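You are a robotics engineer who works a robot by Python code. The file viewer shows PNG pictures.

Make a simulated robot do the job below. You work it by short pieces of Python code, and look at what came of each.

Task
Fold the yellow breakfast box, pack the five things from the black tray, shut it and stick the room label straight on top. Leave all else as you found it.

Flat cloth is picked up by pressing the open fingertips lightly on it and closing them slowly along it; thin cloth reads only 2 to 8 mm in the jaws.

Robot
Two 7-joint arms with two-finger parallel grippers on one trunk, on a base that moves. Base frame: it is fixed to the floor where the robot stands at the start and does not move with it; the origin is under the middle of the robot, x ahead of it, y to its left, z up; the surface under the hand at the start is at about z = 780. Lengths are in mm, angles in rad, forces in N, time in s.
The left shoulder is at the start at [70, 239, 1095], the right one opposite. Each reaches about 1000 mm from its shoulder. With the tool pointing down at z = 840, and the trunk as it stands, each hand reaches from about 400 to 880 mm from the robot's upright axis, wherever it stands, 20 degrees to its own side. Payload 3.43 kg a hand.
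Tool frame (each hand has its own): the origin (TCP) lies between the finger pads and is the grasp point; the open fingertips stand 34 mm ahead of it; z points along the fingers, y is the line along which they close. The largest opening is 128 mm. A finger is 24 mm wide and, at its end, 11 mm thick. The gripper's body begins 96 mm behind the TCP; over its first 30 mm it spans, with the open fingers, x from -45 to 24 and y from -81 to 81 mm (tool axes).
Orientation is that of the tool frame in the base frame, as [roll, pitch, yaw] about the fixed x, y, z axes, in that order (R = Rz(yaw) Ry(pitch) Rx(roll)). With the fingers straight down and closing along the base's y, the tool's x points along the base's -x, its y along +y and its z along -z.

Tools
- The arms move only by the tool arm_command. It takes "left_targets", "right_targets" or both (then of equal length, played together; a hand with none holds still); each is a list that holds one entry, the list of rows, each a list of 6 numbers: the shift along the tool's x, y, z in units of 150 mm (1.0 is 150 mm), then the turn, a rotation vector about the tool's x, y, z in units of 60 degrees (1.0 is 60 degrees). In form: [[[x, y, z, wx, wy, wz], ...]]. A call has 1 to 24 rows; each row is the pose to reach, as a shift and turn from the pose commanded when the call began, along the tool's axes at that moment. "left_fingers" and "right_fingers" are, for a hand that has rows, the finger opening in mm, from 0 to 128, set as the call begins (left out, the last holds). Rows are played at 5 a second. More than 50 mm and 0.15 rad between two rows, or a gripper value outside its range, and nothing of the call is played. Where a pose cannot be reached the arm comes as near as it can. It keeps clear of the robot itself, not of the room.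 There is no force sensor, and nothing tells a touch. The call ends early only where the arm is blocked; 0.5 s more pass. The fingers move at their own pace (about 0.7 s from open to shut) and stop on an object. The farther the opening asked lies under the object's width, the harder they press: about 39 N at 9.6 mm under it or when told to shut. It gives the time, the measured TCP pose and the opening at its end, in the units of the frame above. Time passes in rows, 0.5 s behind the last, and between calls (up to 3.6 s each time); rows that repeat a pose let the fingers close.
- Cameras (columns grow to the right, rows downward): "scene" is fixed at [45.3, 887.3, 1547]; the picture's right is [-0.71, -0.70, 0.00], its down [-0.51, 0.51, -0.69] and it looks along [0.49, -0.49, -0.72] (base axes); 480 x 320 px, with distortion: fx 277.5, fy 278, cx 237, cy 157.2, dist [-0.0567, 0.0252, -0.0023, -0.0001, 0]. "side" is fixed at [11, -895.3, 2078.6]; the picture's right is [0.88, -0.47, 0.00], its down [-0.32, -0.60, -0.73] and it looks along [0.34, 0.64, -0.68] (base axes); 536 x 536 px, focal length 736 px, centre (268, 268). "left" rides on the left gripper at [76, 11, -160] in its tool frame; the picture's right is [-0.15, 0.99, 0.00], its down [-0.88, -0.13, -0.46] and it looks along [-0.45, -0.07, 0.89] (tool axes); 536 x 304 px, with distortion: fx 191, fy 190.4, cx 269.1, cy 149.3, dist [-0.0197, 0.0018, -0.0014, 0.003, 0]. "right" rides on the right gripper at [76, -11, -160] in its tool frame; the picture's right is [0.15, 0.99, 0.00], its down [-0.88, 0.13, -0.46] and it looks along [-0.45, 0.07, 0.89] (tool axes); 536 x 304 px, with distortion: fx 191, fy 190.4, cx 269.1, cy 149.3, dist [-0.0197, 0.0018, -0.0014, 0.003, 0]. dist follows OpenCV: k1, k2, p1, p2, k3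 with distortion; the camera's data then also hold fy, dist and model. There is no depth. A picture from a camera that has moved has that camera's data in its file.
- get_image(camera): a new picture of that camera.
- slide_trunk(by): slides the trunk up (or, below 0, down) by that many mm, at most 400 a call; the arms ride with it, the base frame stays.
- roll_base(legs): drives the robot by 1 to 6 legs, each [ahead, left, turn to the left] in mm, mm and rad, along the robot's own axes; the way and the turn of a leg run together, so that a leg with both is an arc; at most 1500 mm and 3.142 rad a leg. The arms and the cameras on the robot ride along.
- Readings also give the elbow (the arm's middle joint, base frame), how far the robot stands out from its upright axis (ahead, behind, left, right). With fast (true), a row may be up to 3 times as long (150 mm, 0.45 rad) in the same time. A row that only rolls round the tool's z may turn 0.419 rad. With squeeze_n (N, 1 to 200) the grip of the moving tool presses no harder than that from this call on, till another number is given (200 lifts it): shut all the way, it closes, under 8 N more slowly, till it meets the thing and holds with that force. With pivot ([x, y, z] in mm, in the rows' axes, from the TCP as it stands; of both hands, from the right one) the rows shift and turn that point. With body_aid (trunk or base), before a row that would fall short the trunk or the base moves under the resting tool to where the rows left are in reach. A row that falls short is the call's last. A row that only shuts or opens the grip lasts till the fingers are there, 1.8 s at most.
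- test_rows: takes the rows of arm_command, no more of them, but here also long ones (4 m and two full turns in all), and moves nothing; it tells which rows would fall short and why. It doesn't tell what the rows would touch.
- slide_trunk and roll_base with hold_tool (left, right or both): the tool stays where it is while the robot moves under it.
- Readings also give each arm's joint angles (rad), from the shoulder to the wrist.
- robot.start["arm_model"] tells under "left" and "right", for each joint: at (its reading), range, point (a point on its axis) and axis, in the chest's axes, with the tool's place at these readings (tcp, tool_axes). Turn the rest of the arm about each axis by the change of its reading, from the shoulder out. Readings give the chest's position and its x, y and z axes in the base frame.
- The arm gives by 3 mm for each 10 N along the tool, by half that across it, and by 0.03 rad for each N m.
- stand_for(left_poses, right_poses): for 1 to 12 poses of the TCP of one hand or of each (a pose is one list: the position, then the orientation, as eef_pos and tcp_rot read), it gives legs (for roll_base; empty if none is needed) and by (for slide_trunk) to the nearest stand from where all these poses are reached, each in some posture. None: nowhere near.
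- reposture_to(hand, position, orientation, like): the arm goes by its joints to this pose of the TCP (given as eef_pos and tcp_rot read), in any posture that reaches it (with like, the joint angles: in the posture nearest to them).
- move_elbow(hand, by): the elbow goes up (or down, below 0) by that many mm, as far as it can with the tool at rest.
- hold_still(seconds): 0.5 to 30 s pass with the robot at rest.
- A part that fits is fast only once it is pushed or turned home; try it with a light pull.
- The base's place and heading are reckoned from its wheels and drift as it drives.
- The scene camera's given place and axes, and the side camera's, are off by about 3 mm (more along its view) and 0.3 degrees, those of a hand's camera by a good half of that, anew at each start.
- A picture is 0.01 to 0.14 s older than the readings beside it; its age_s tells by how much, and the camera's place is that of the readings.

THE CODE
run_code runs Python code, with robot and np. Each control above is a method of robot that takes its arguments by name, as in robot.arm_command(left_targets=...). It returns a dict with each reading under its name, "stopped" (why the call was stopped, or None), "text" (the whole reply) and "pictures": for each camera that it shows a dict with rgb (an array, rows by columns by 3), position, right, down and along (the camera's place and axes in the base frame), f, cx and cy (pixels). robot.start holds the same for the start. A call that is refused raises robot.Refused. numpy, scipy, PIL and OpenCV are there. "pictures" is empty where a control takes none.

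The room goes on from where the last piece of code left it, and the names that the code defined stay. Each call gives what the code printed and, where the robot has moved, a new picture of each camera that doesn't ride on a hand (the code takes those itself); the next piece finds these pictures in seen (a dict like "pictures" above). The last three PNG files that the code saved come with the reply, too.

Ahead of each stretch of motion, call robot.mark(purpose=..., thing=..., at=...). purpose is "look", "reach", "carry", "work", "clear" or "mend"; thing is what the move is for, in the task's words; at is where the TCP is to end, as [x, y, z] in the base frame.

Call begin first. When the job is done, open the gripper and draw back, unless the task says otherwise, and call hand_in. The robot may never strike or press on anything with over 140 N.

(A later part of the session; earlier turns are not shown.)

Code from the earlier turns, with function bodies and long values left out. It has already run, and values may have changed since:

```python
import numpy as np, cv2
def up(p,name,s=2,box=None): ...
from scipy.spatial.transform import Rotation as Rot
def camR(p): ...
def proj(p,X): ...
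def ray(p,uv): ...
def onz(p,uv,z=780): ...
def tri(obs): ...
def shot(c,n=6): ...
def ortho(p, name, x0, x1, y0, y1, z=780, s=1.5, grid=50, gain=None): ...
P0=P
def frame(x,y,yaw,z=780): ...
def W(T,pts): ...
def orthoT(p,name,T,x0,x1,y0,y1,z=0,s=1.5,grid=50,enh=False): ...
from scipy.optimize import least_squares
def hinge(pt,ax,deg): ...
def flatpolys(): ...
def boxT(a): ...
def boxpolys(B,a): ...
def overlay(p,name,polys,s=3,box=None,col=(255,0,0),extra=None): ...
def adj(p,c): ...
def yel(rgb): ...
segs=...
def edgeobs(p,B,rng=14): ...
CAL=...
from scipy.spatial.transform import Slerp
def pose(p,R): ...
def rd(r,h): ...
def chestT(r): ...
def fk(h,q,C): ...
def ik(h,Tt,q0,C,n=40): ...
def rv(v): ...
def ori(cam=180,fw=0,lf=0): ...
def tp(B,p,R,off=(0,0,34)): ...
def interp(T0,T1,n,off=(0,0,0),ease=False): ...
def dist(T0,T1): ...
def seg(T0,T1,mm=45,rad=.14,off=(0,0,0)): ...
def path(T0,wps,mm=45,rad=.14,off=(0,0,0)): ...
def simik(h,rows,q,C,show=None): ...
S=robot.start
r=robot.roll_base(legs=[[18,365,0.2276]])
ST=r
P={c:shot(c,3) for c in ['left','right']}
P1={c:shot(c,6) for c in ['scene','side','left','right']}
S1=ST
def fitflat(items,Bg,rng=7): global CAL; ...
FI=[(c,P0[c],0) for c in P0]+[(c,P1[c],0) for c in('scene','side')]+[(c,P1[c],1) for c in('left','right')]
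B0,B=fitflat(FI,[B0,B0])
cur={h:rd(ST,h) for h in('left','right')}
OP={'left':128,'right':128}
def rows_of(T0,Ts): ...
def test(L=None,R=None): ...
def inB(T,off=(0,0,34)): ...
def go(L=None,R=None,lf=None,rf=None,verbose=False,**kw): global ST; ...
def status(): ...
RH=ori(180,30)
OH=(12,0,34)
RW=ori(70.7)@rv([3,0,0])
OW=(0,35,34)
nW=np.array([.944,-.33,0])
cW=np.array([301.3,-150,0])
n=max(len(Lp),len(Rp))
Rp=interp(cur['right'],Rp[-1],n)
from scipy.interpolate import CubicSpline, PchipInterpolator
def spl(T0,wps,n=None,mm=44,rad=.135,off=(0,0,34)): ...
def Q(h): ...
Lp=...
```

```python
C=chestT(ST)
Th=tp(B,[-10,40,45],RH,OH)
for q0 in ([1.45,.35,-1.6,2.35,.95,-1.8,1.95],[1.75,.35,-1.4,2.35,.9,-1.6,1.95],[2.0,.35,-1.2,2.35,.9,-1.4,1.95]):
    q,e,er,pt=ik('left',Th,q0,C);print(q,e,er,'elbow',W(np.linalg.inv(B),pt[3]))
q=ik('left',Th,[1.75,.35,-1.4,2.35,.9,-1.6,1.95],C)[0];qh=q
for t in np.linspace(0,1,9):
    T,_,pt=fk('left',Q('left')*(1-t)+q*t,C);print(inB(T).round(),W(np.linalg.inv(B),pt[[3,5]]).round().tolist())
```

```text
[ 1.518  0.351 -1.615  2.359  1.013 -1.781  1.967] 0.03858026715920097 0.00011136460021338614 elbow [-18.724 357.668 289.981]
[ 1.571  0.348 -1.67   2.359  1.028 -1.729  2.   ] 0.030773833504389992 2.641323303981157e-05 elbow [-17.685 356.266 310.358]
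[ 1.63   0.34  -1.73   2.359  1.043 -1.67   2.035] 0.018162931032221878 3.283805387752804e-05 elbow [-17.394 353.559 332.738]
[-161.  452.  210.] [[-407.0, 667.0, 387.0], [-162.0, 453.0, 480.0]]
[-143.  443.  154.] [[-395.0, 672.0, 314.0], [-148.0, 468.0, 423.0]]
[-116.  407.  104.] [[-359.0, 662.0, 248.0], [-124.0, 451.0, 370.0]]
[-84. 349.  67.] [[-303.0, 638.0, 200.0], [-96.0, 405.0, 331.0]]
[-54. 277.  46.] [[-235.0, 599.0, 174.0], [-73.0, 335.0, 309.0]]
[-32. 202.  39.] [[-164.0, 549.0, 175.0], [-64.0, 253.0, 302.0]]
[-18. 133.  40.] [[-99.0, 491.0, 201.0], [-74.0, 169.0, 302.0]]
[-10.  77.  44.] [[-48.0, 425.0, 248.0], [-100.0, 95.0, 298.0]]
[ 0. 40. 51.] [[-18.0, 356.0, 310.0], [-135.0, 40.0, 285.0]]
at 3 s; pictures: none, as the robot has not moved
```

```python
Th=tp(B,[-10,40,80],RH,OH)
qh=ik('left',Th,qh,C)[0]
lo=[]
for t in np.linspace(0,1,17):
    T=fk('left',Q('left')*(1-t)+qh*t,C)[0];c=inB(T,[[a,b,34] for a in(-12,12) for b in(-75,75)]);lo.append(c[c[:,2].argmin()].round())
print(np.array(lo).T)
assert min(l[2] for l in lo)>45
def eul(T): return [float(x) for x in Rot.from_matrix(T[:3,:3]).as_euler('xyz')]
def mark(purpose,thing,T): robot.mark(purpose=purpose,thing=thing,at=[round(float(x),1) for x in T[:3,3]])
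mark('reach','yellow breakfast box (hold its base down)',Th)
r=robot.reposture_to(hand='left',position=[float(x) for x in Th[:3,3]],orientation=eul(Th),like=[float(x) for x in qh])
ST=r;cur['left']=Th;print(r['text']);status()
P={c:shot(c,3) for c in ['left']}
overlay(adj(P['left'],CAL['left']),'a.png',boxpolys(B,{}),2.5)
```

```text
[[-173. -171. -166. -156. -144. -106.  -90.  -97.  -82.  -68.  -56.  -46.  -38.  -31.  -25.  -18.  -10.]
 [ 527.  524.  513.  496.  472.  450.  418.  377.  340.  303.  267.  233.  201.  173.  149.  130.  -35.]
 [ 209.  179.  150.  123.   99.   80.   65.   54.   48.   46.   46.   49.   54.   59.   66.   72.   80.]]
time_s: 8.5
left_eef_pos: [446.0, 514.1, 897.3]
left_tcp_rot: [3.141, 0.521, -2.914]
left_opening: 128.1
left_joint angles: [1.665, 0.346, -1.628, 2.372, 1.143, -1.723, 2.016]
left_elbow: [369.5, 817.9, 1131.3]
right_eef_pos: [635.8, 582.3, 1064.8]
right_tcp_rot: [-3.141, 0.0, -2.925]
right_opening: 128.0
right_joint angles: [1.833, -0.045, -1.408, 0.915, -1.452, 1.847, -2.143]
right_elbow: [486.3, 289.9, 1209.4]
trunk travel left (down, up): [-575.0, 365.0]
robot x, y, heading: [-21.5, 368.4, 0.221]
stands out: [743.0, 299.0, 427.0, 301.0]
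chest position: [-17.2, 371.5, 1091.2]
chest axes: [[0.9765, 0.2155, -0.0046], [-0.2155, 0.9765, -0.0006], [0.0044, 0.0016, 1.0]]
t 8.5 left tip [ 0.9 41.  86.5] err [0.5 1.  0.5] rot [0.001 0.003 0.003] op 128.1 [ 1.66  0.35 -1.63  2.37  1.14 -1.72  2.02]
t 8.5 right tip [184.2  65.  249.5] err [-0.3 -0.4  1. ] rot [ 0.001 -0.    -0.002] op 128.0 [ 1.83 -0.04 -1.41  0.92 -1.45  1.85 -2.14]
at 8 s; pictures: scene, side, a.png
```

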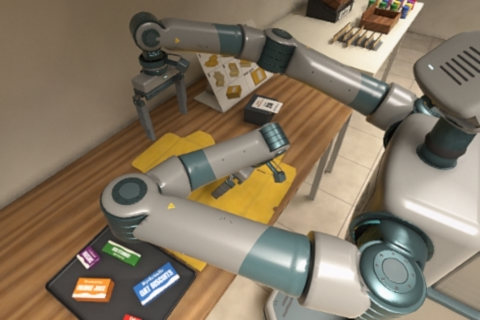

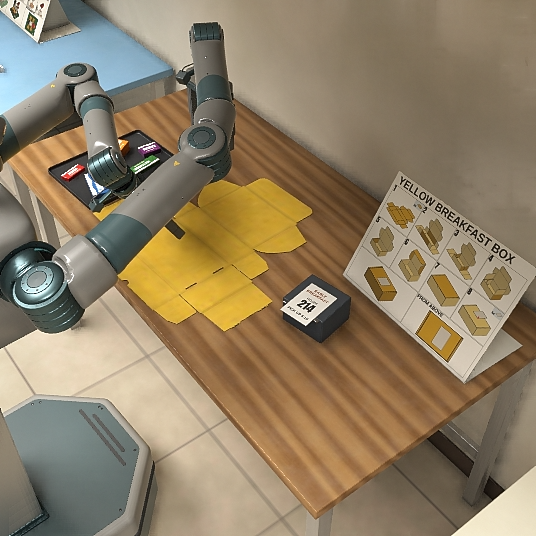

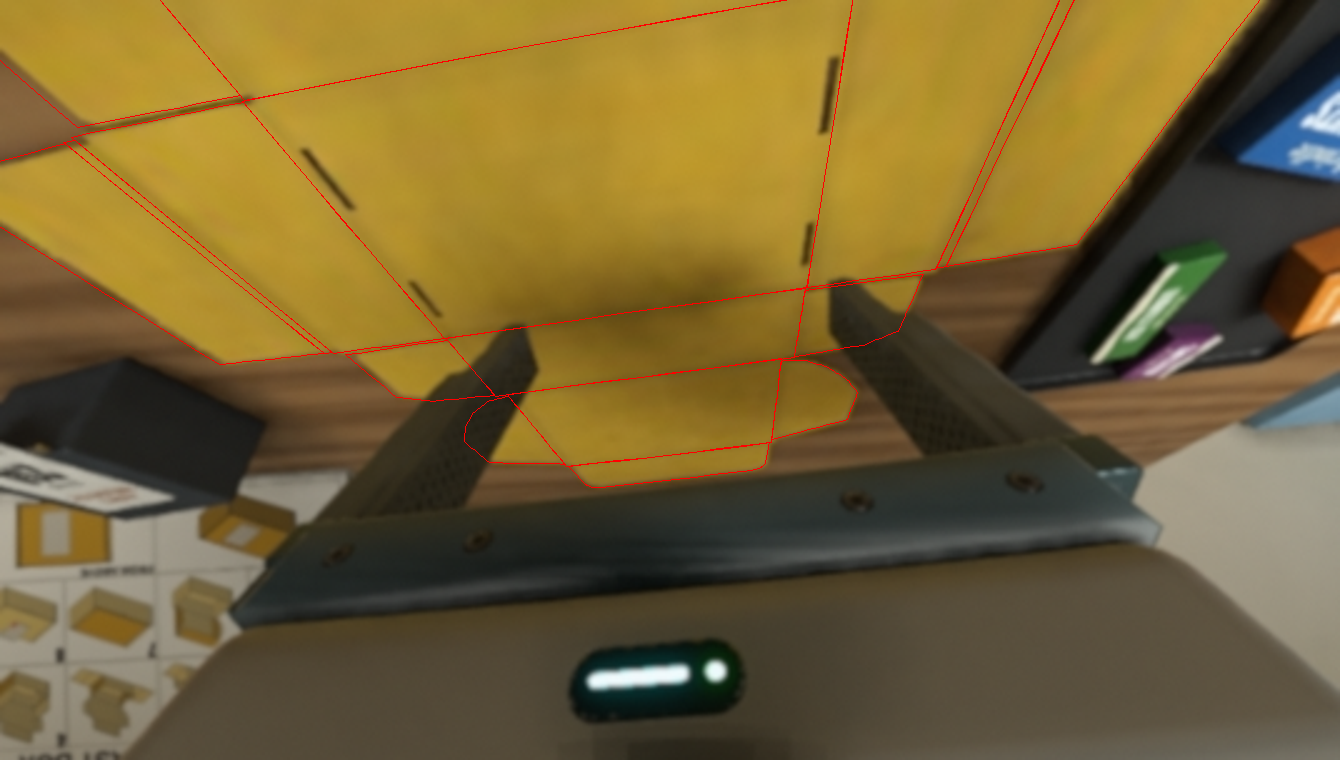

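```python
FI.append(('left',P['left'],1))
Rp=spl(cur['right'],[tp(B,cW+6*nW+[0,0,18],RW,OW)],off=OW)
Lp=interp(cur['left'],tp(B,[-10,40,8],RH,OH),8,ease=True)+interp(tp(B,[-10,40,8],RH,OH),tp(B,[-10,40,-4],RH,OH),4)
Lp+=[Lp[-1]]*(len(Rp)-len(Lp))
test(Lp,Rp)
mark('reach','yellow breakfast box (edge of the lid)',Rp[-1])
go(Lp,Rp,rf=70)
P={c:shot(c,4) for c in ['left','right']}
overlay(adj(P['left'],CAL['left']),'a.png',boxpolys(B,{}),2.5)
overlay(adj(P['right'],CAL['right']),'b.png',boxpolys(B,{}),2.5)
print(inB(rd(ST,'left'),OH),inB(rd(ST,'right'),OW))
```

```text
every row is in reach
TEXT: ["left joints allow a turn about the tool's z of: [5.76, -1.222]", "right joints allow a turn about the tool's z of: [3.665, -2.269]"]
t 12.7 left tip [ 0.7 39.4  7.8] err [ 0.3 -0.6  5.8] rot [ 0.001 -0.002  0.006] op 128.0 [ 1.52  0.34 -1.77  2.35  0.91 -1.7   2.04]
t 12.7 right tip [ 270.2 -139.9   21.5] err [-3.7  0.6  1.7] rot [ 0.001  0.006 -0.001] op 70.1 [ 1.57  0.24 -1.64  0.86 -1.48  1.55 -0.63]
[-9.699 39.355  1.801] [ 303.203 -151.467   19.439]
at 13 s; pictures: scene, side, a.png, b.png
```

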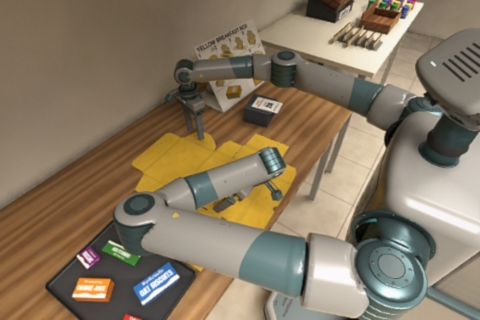

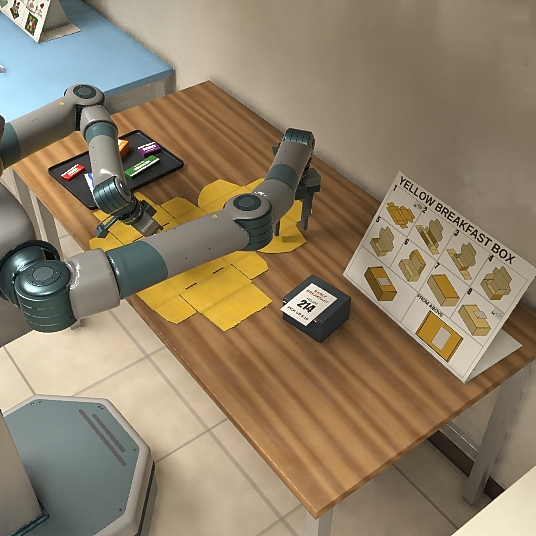

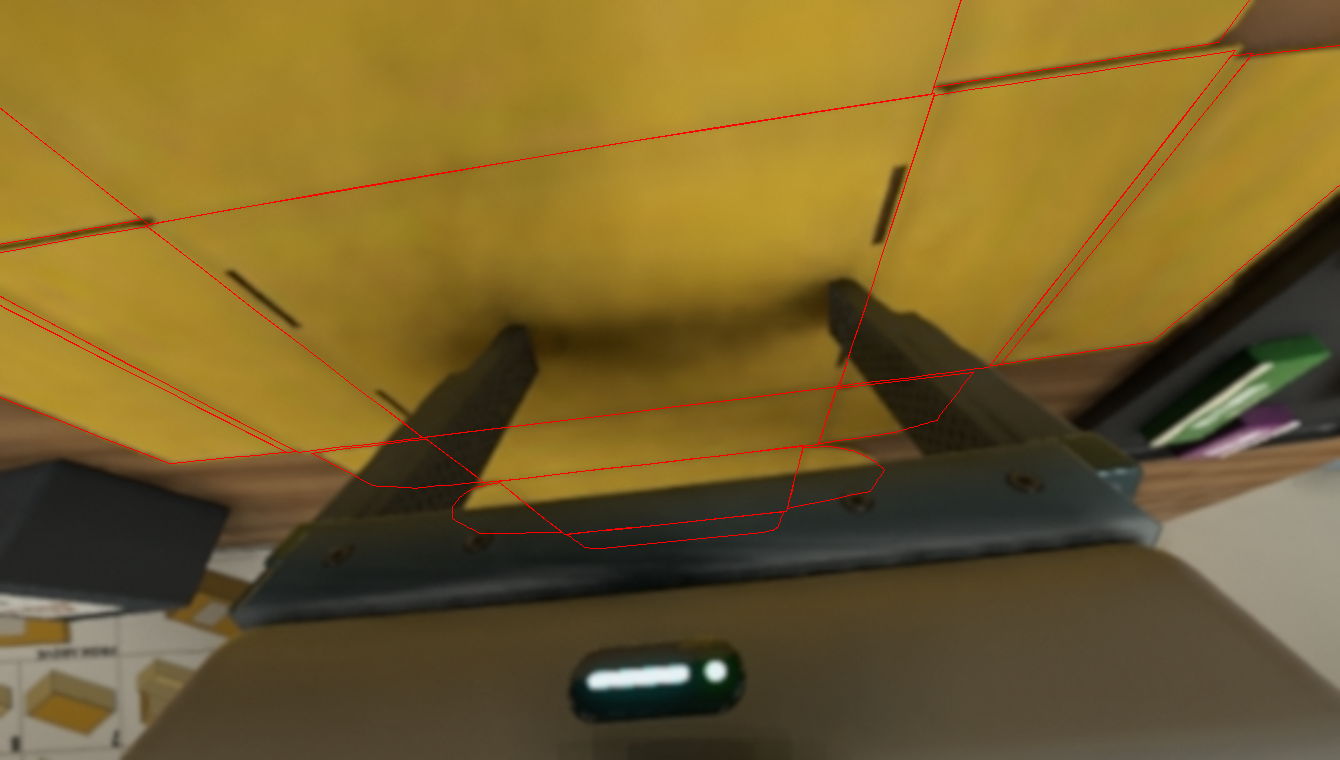

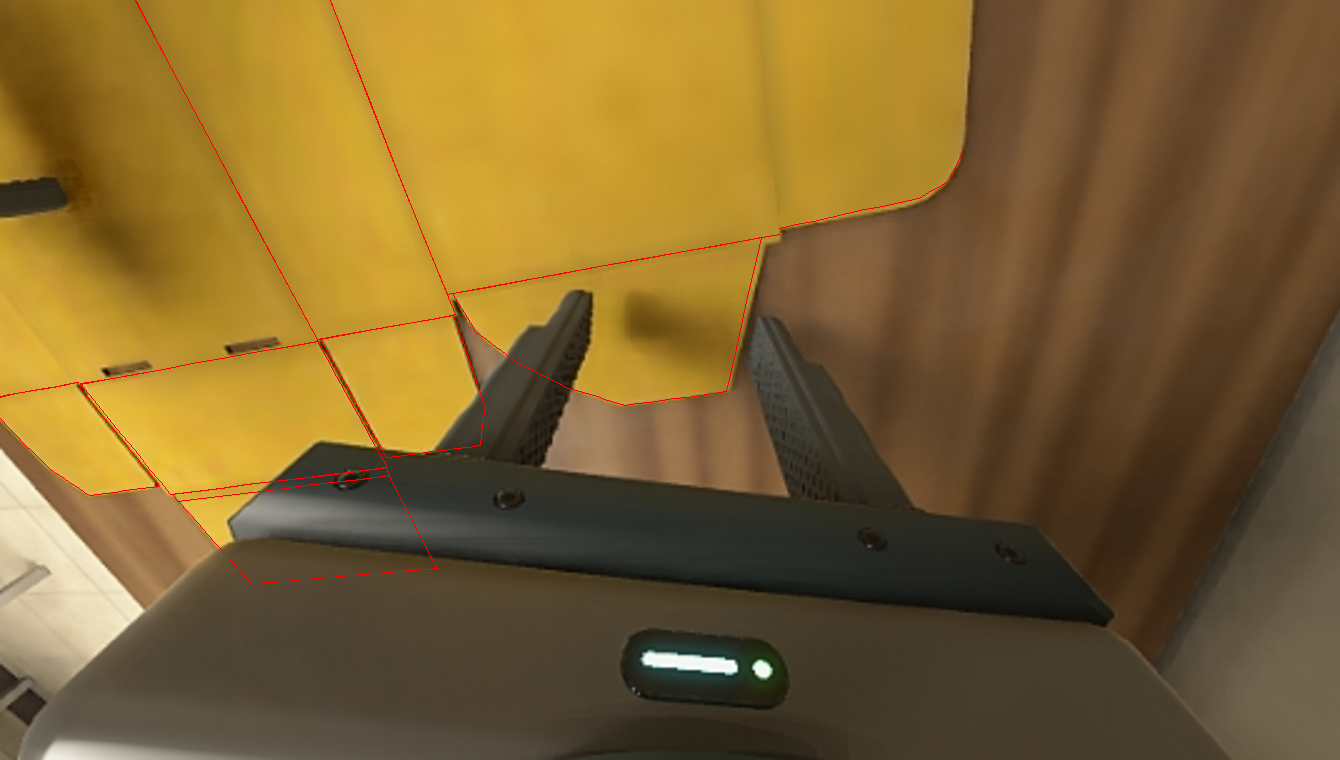

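```python
def camT(p): 
    U,_,Vt=np.linalg.svd(camR(p).T);return pose(p['position'],U@Vt)
for h in('left','right'):
    for r_,p_ in((S,P0[h]),(S1,P1[h]),(ST,P[h])):
        M=np.linalg.inv(rd(r_,h))@camT(p_);print(h,M[:3,3],Rot.from_matrix(M[:3,:3]).as_rotvec())
print([robot.get_image(camera='right')['pictures']['right']['position'] for i in range(2)])
P2=P
FI+=[('left',P['left'],1),('right',P['right'],1)]
B0,Bn=fitflat(FI,[B0,B],5)
print(CAL)
orthoT(adj(P['right'],CAL['right']),'a.png',Bn,220,400,-220,-60,s=6,grid=10)
up(P['right'],'b.png',10,(215,85,345,185))
```

```text
left [  75.07    11.382 -158.058] [-0.348 -0.41   1.682]
left [  74.277   11.897 -158.282] [-0.35  -0.404  1.68 ]
left [  76.467   11.61  -157.705] [-0.35  -0.408  1.682]
right [  76.815  -11.462 -160.518] [-0.392 -0.336  1.397]
right [  77.183  -11.074 -159.483] [-0.388 -0.338  1.395]
right [  74.507  -12.138 -160.439] [-0.391 -0.334  1.394]
[array([773.1, 476.1, 997.5]), array([773.1, 476.1, 997.5])]
z 782.2450715257567 poses [470.268 476.436   0.229 470.413 477.297   0.225] dims [ 0.417 -0.324 -0.773 -0.242  0.063 -0.05  -0.599  0.122  0.291] [43, 98, 38, 55, 51, 81, 43, 64, 9, 9, 28] rms 0.2700543985950303 sd [0.977 0.98  0.596 0.001 0.82  0.373 0.001]
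{'scene': array([ 1.097,  0.022,  2.033, -0.001,  0.001, -0.001]), 'side': array([-0.28 ,  3.593, -3.538,  0.001, -0.002, -0.001]), 'left': array([-0.802,  0.057, -0.948, -0.001, -0.   , -0.   ]), 'right': array([ 1.129, -0.002, -2.124,  0.   ,  0.   , -0.   ])}
at 13 s; pictures: a.png, b.png
```

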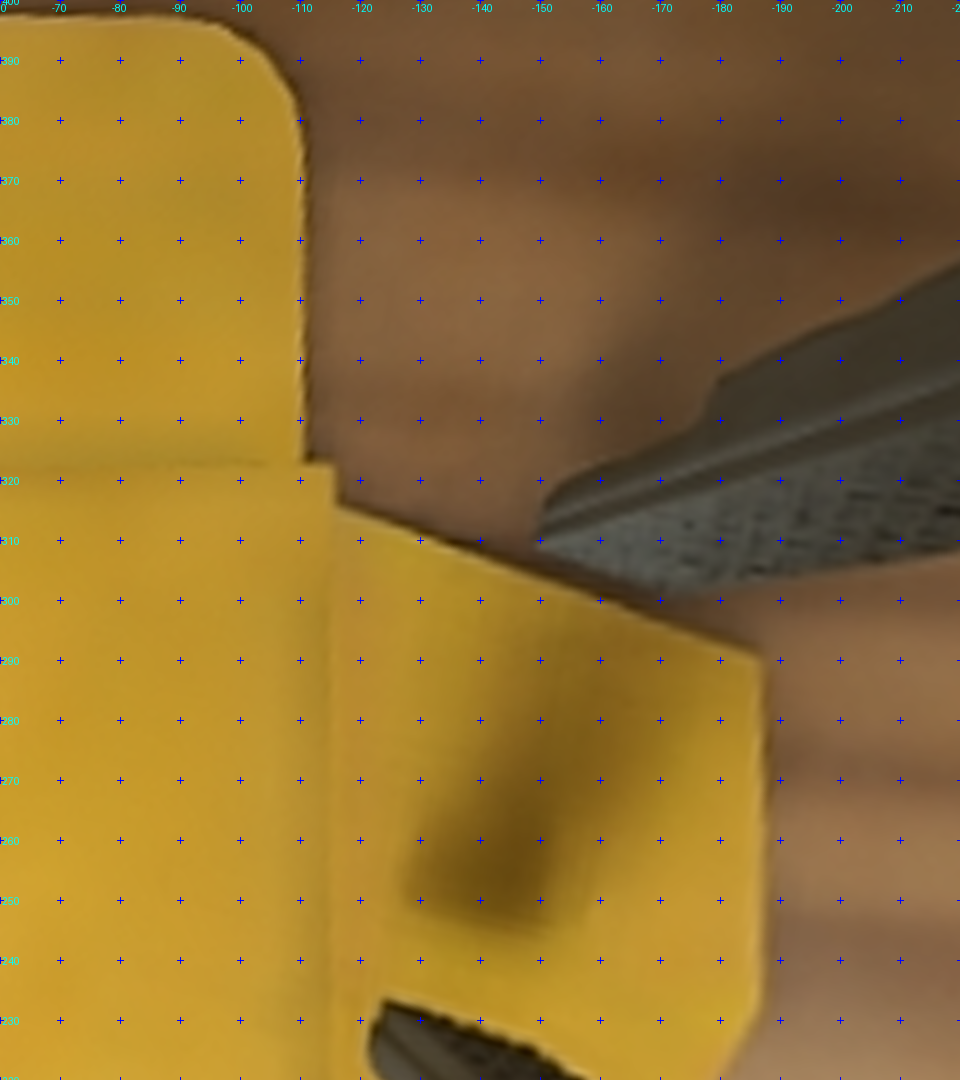

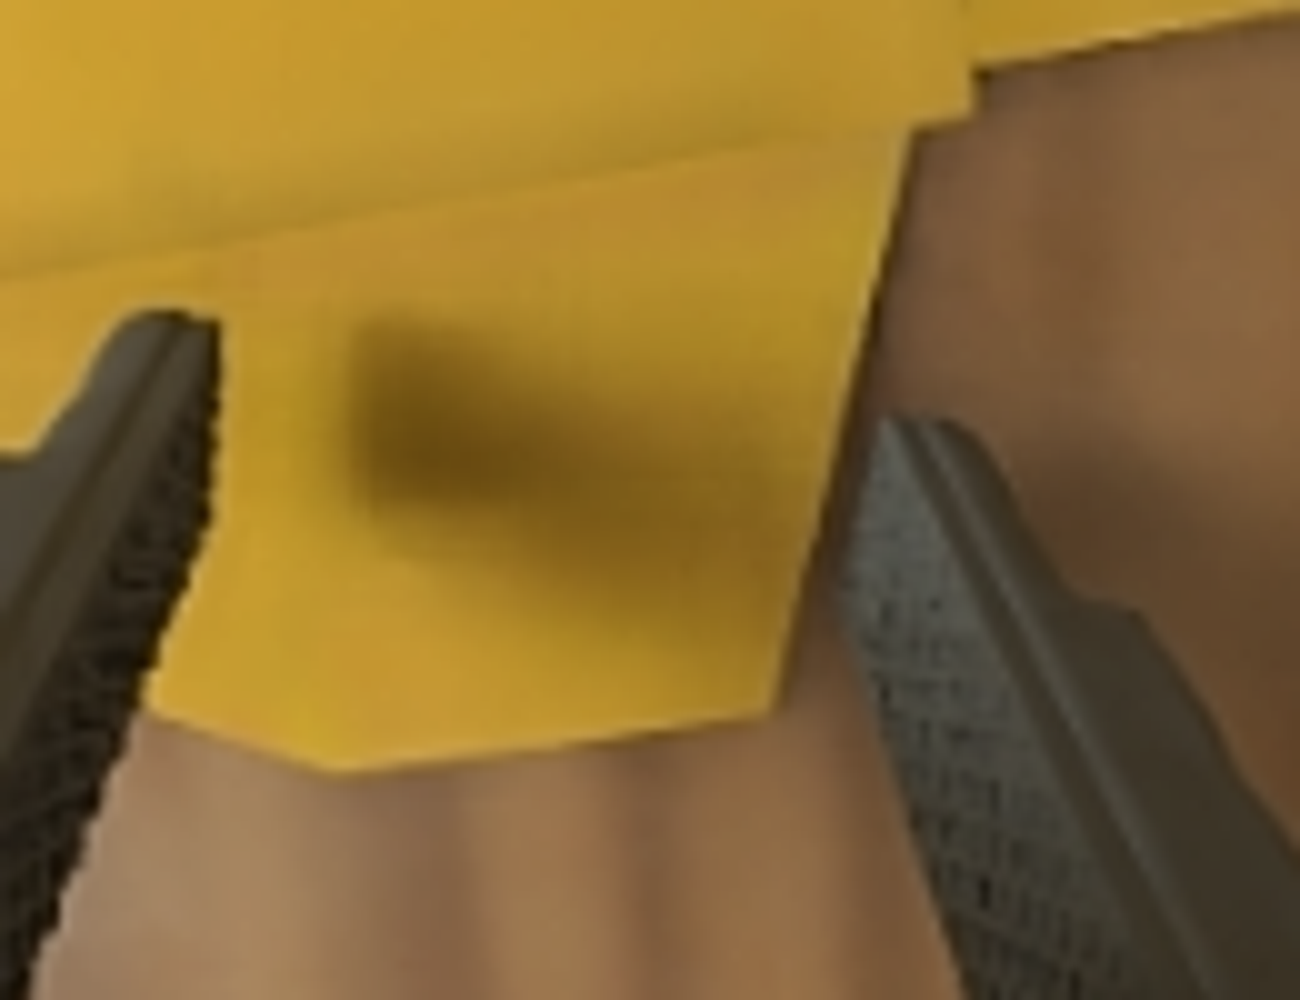

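```python
MOUNT={}
for h,pos,rt,al in (('left',[76,11,-160],None,None),('right',[76,-11,-160],None,None)):
    Ms=[np.linalg.inv(rd(r_,h))@camT(p_) for r_,p_ in((S,P0[h]),(S1,P1[h]),(ST,P2[h]))]
    MOUNT[h]=pose(pos,Rot.from_matrix([m[:3,:3] for m in Ms]).mean().as_matrix())
def toolfromcam(h,p): return camT(p)@np.linalg.inv(MOUNT[h])
def intool(h,p,uv,z=34):
    T=toolfromcam(h,p);q=adj(p,CAL[h]);Ti=np.linalg.inv(T);o=W(Ti,q['position']);v=ray(q,uv)@Ti[:3,:3].T
    return o+v*((z-o[2])/v[:,2])[:,None]
print(intool('right',P['right'],[(302.8,126),(298.5,144),(236.5,116.5)]))
print('cam-derived',inB(toolfromcam('right',P['right']),OW),inB(toolfromcam('left',P['left']),OH))
c0=cW+6*nW
Rp=[tp(B,c0+3*nW+[0,0,7],RW,OW),tp(B,c0+4*nW+[0,0,-1],RW,OW),tp(B,c0+3*nW+[0,0,-3.5],RW,OW),tp(B,c0+[0,0,-3.5],RW,OW),tp(B,c0-3*nW+[0,0,-3.5],RW,OW)]
mark('work','yellow breakfast box (raise the back wall and lid)',Rp[-1])
go(None,Rp)
P={c:shot(c,3) for c in ['left','right']}
print('cmd',inB(cur['right'],OW),'read',inB(rd(ST,'right'),OW),'cam',inB(toolfromcam('right',P['right']),OW))
overlay(adj(P['right'],CAL['right']),'a.png',boxpolys(Bn,{}),2.5)
up(P['right'],'b.png',10,(215,85,345,185))
```

```text
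[[ 11.355  36.626  34.   ]
 [-10.544  36.701  34.   ]
 [ 11.58  -35.29   34.   ]]
cam-derived [ 302.106 -152.415   19.924] [-8.841 39.954 -0.289]
TEXT: ["right joints allow a turn about the tool's z of: [3.665, -2.269]"]
t 14.1 left tip [ 0.7 39.4  7.8] err [ 0.3 -0.6  5.8] rot [ 0.001 -0.002  0.006] op 128.0 [ 1.52  0.34 -1.77  2.35  0.91 -1.69  2.04]
t 14.1 right tip [ 268.7 -140.4    1.1] err [-2.4 -0.9  2.7] rot [-0.003 -0.008 -0.   ] op 70.5 [ 1.54  0.25 -1.65  0.89 -1.5   1.51 -0.61]
cmd [ 304.132 -150.99    -3.5  ] read [ 301.701 -151.935   -0.463] cam [ 301.605 -153.616   -1.036]
at 14 s; pictures: scene, side, a.png, b.png
```

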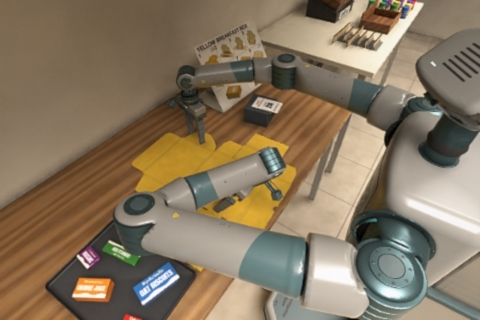

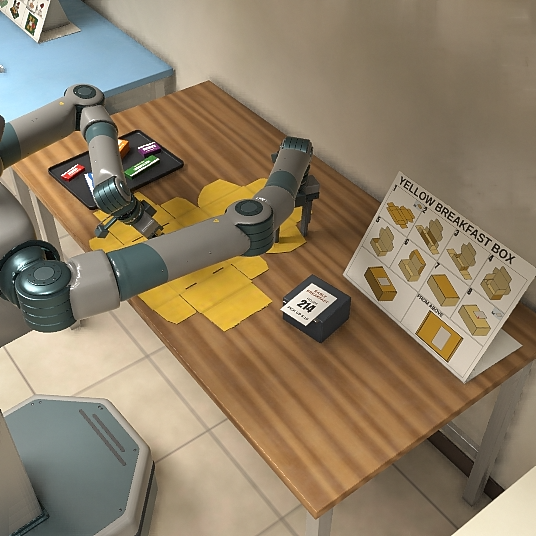

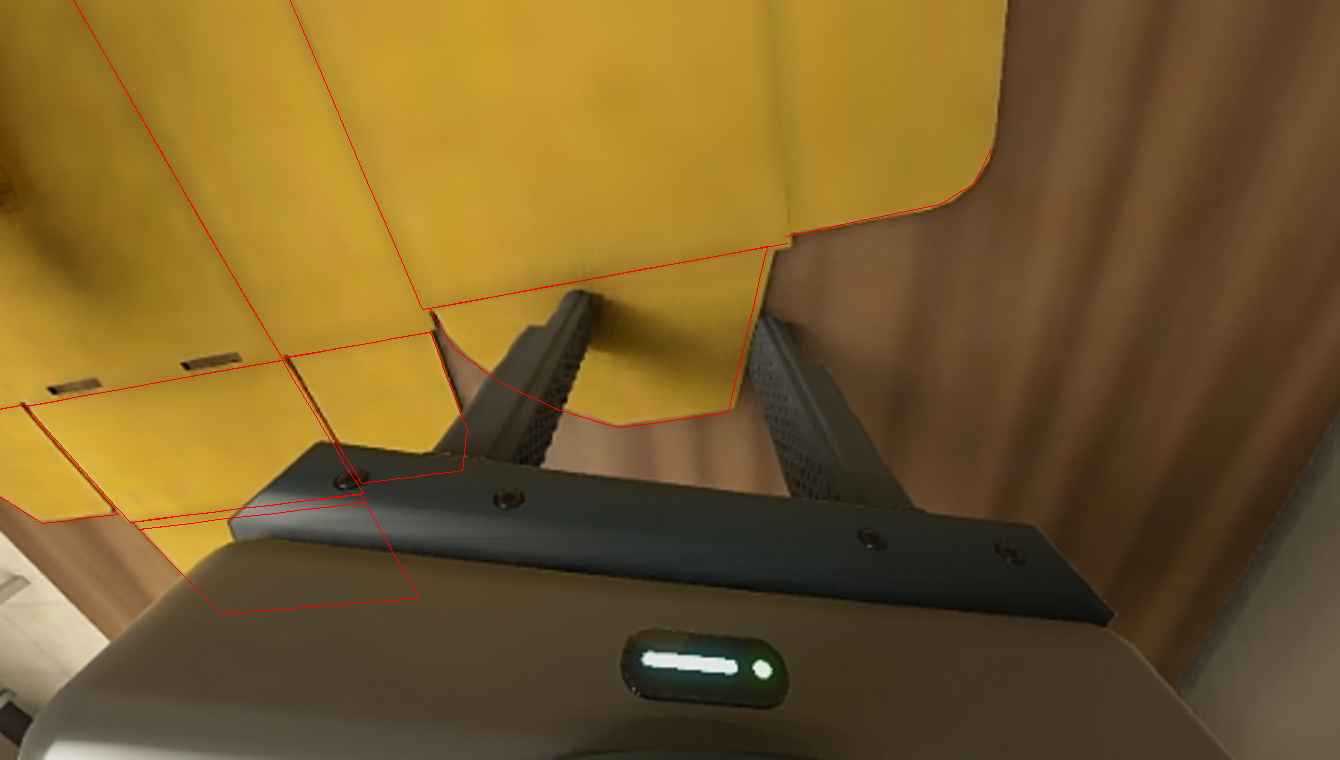

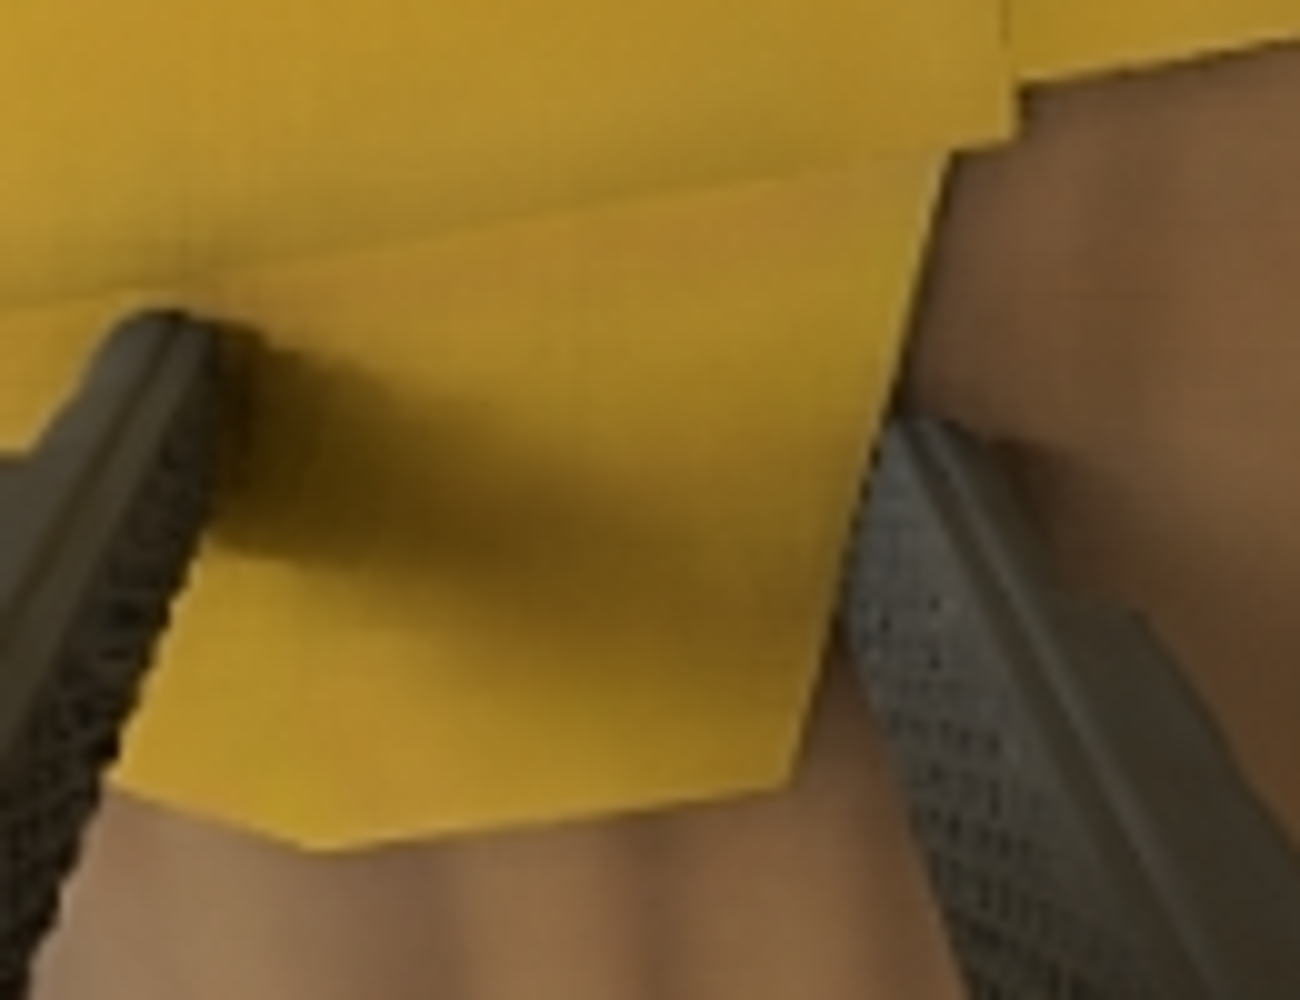

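```python
def arc(u0,sgn,R,deg,v,dz=0): return np.array([u0+sgn*R*np.cos(np.radians(deg)),v,R*np.sin(np.radians(deg))+dz])
Rp=[tp(B,[302,-150.3,-3],RW,OW),tp(B,[300,-149.7,-2.5],RW,OW)]
for d,R_ in((0.7,217.5),(2,217),(4,216.5),(8,216),(13,215),(19,214),(24,213)):
    Rp.append(tp(B,arc(82,1,R_,d,-149.7,-2.5),RW,OW))
mark('work','yellow breakfast box (raise the back wall and lid)',Rp[-1])
go(None,Rp)
def look(a,n=3,cams=('left','right'),s=2.5):
    global P
    P={c:shot(c,n) for c in cams}
    for c,f in zip(cams,'abc'): overlay(adj(P[c],CAL[c]),f+'.png',boxpolys(B,a),s)
look({'back':24})
```

```text
TEXT: ["right joints allow a turn about the tool's z of: [3.491, -2.443]"]
t 16.4 left tip [ 0.6 38.7  7.1] err [ 0.2 -1.3  5.1] rot [-0.001 -0.004 -0.001] op 127.5 [ 1.52  0.34 -1.77  2.35  0.91 -1.69  2.03]
t 16.4 right tip [ 239.8 -138.5   87.2] err [-3.8 -0.4  1.2] rot [ 0.001 -0.001 -0.   ] op 70.0 [ 1.65  0.32 -1.61  1.06 -1.45  1.62 -0.5 ]
at 16 s; pictures: scene, side, a.png, b.png
```

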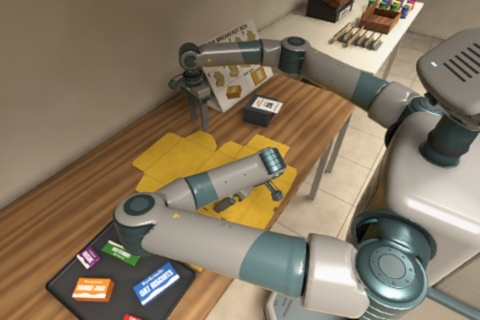

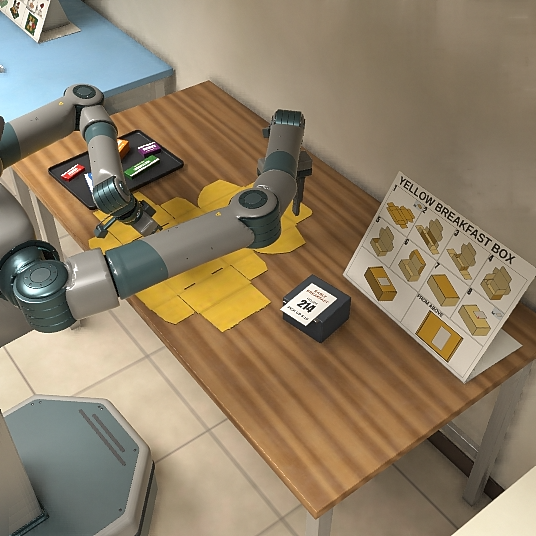

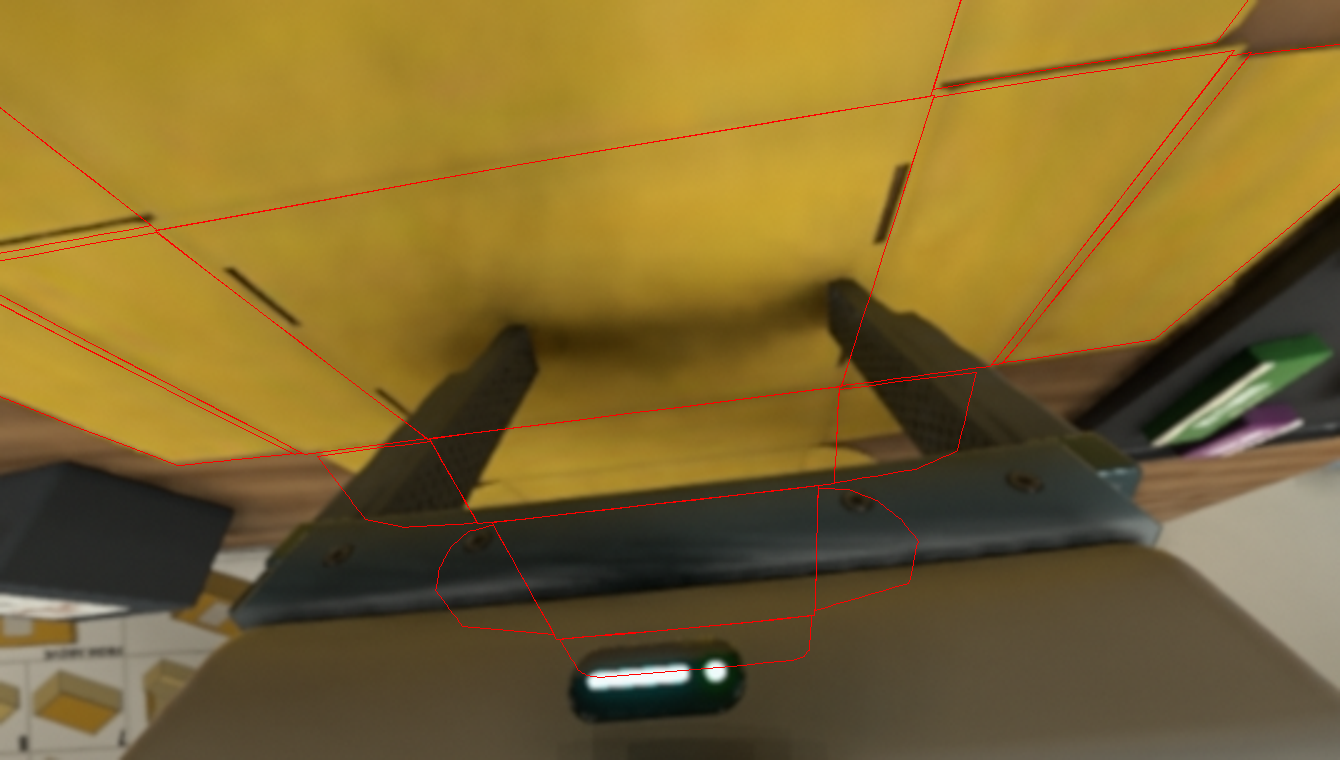

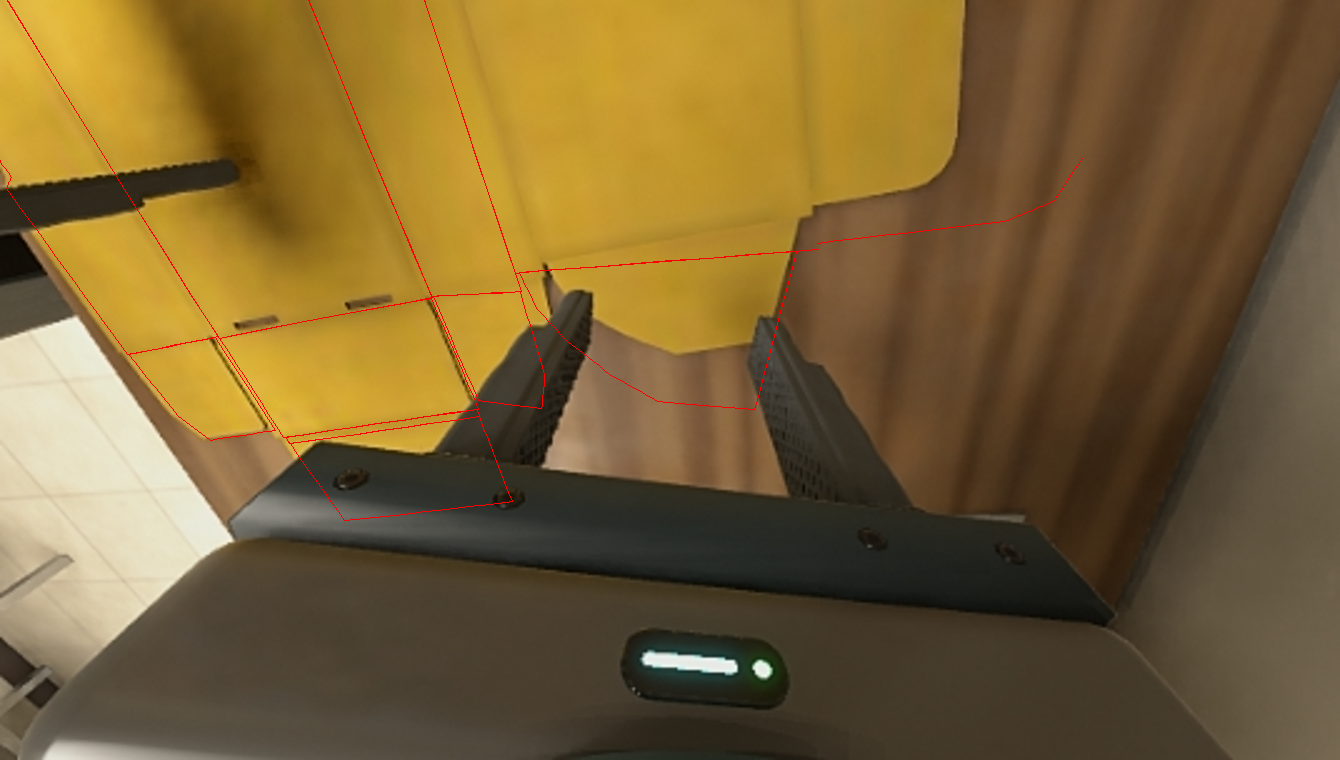

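```python
P={c:shot(c,6) for c in ['left','right','side','scene']}
P3=P
def fitpose(items,Bg,rng=6):
    for it in range(2):
        ob=[edgeobs(adj(p,CAL[c]),Bg,rng) for c,p in items]
        def res(x):
            r=[];Bi=np.linalg.inv(frame(*x,Bg[2,3]))
            for (c,p),o in zip(items,ob):
                if not o: continue
                pts=W(Bi,onz(adj(p,CAL[c]),np.array([k[1] for k in o]),Bg[2,3]).reshape(-1,3))
                for (si,_),pt in zip(o,pts):
                    a,b,n=segs[si];a=np.array(a);d=np.array(b)-a;nn=np.array([d[1],-d[0]])/np.linalg.norm(d);nn*=np.sign(nn@n)
                    r.append((pt[:2]-a)@nn)
            return np.array(r)
        sol=least_squares(res,[Bg[0,3],Bg[1,3],np.arctan2(Bg[1,0],Bg[0,0])],loss='soft_l1',x_scale='jac');Bg=frame(*sol.x,Bg[2,3])
    print(sol.x,[len(o) for o in ob],np.std(sol.fun));return Bg
Bq=fitpose([(c,P[c]) for c in('side','scene')],B0);print((np.linalg.inv(B0)@Bq)[:2].round(4))
Bm=Bn@np.linalg.inv(B0)@Bq
overlay(adj(P['right'],CAL['right']),'a.png',boxpolys(Bm,{}),4,(60,0,420,210))
overlay(adj(P['side'],CAL['side']),'b.png',boxpolys(Bq,{}),5,(80,165,325,340))
overlay(adj(P['scene'],CAL['scene']),'c.png',boxpolys(Bq,{}),6,(120,110,310,280))
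```

```text
[468.201 477.265   0.221] [63, 24] 0.43492631370253637
[[ 1.     0.008  0.    -1.824]
 [-0.008  1.     0.     1.277]]
at 16 s; pictures: a.png, b.png, c.png
```

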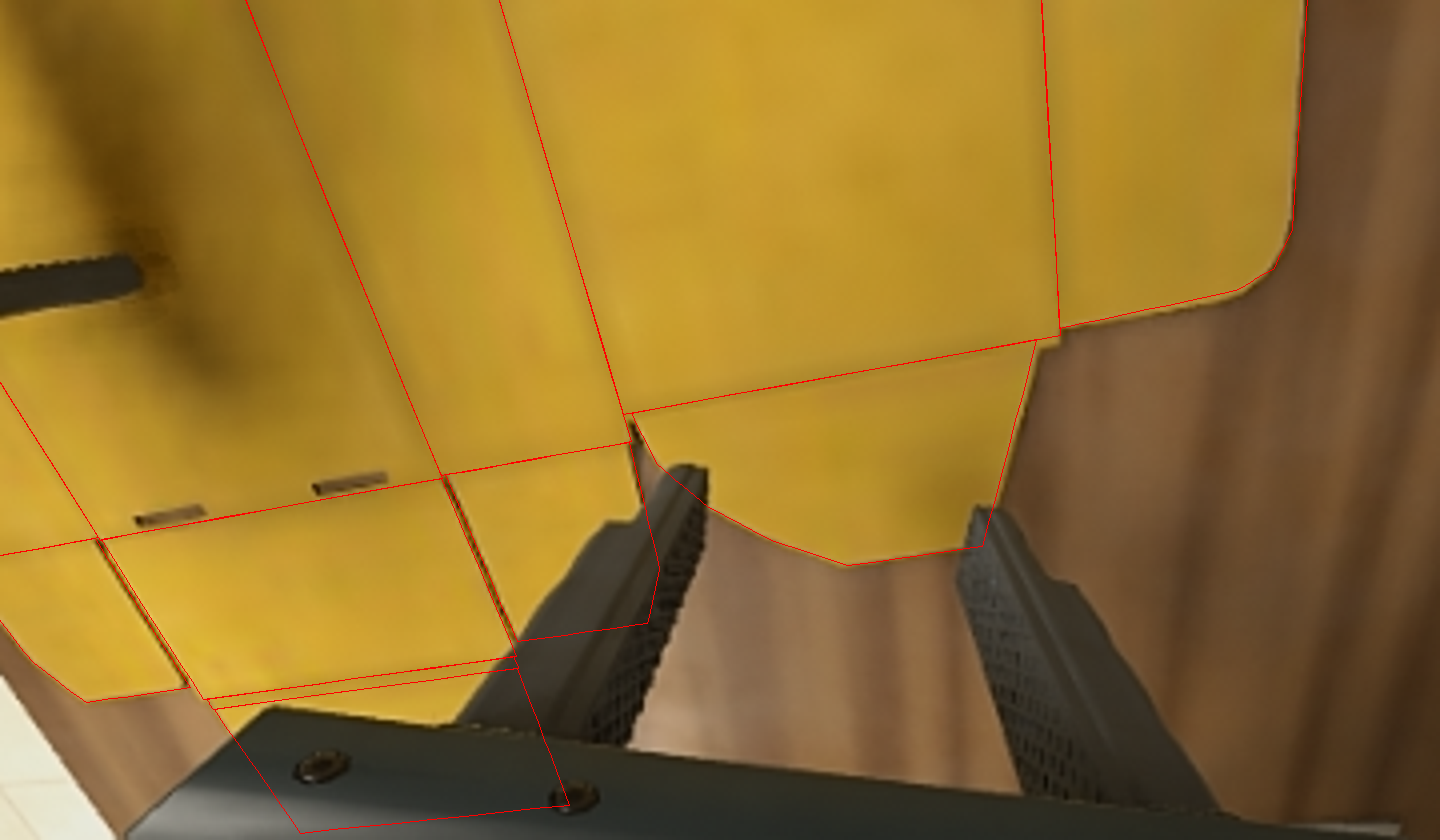

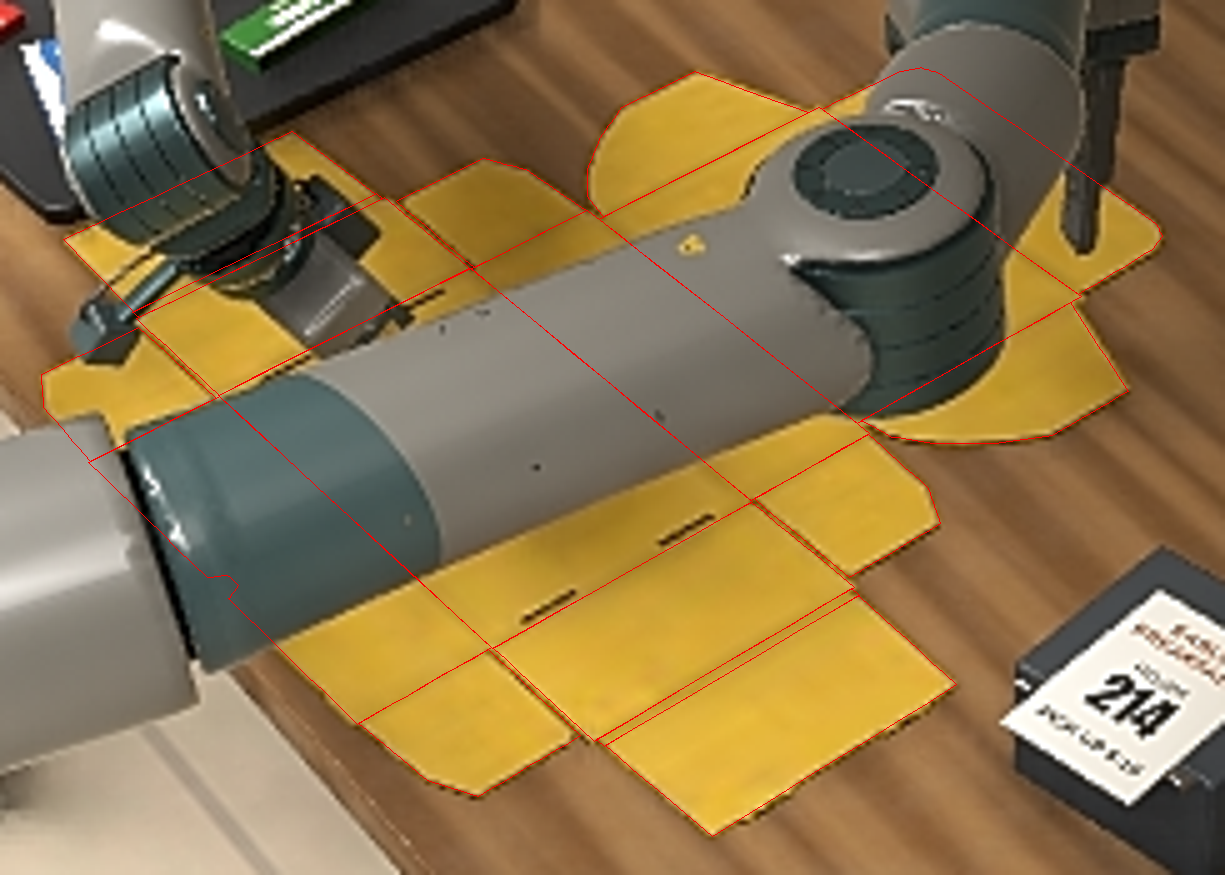

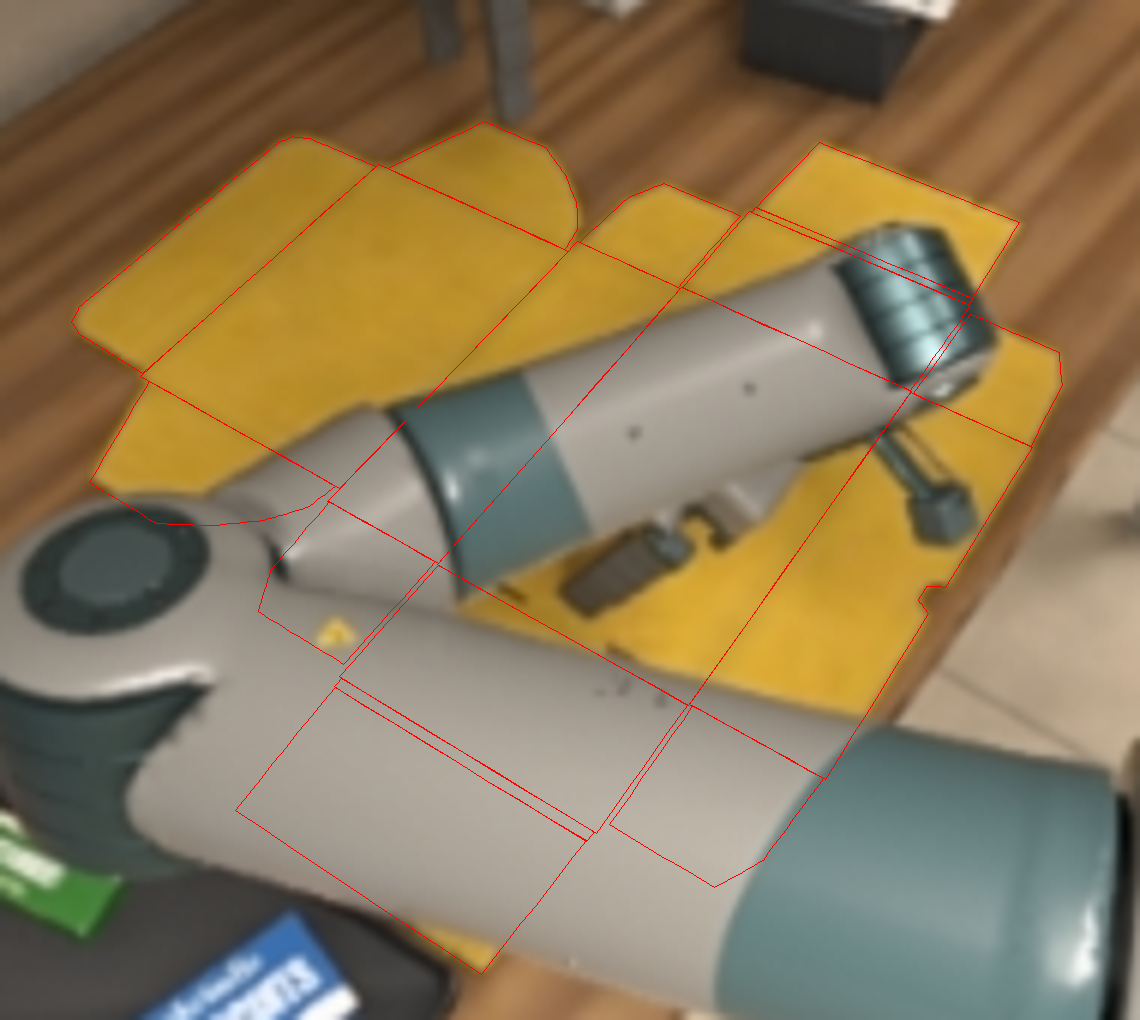

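```python
B=Bm
e0=np.array([309.5+2,-134,0])
Rp=[tp(B,[296,-143,52],RW,OW),tp(B,e0+5*nW+[0,0,18],RW,OW),tp(B,e0+5*nW+[0,0,1],RW,OW),tp(B,e0+3*nW+[0,0,-4],RW,OW),tp(B,e0+[0,0,-4],RW,OW)]
for h_,ex in((0.3,2.5),(6,5),(17,7.5),(33,10),(53,12),(73,13.5)):
    du=147-np.sqrt(147**2-h_**2)
    Rp.append(tp(B,e0+[-du-ex,0,h_-4],RW,OW))
mark('mend','yellow breakfast box (raise the back wall and lid)',Rp[-1])
go(None,Rp)
look({'lid':30})
```

```text
TEXT: ["right joints allow a turn about the tool's z of: [3.491, -2.443]"]
t 19.9 left tip [ 2.3 38.   6. ] err [-0.  -1.2  5. ] rot [ 0.001 -0.001 -0.001] op 127.8 [ 1.52  0.34 -1.77  2.35  0.91 -1.69  2.03]
t 19.9 right tip [ 244.8 -123.8   72.6] err [-0.8 -1.4  1.8] rot [-0.     0.002 -0.001] op 70.0 [ 1.63  0.3  -1.61  1.05 -1.46  1.6  -0.48]
at 20 s; pictures: scene, side, a.png, b.png
```

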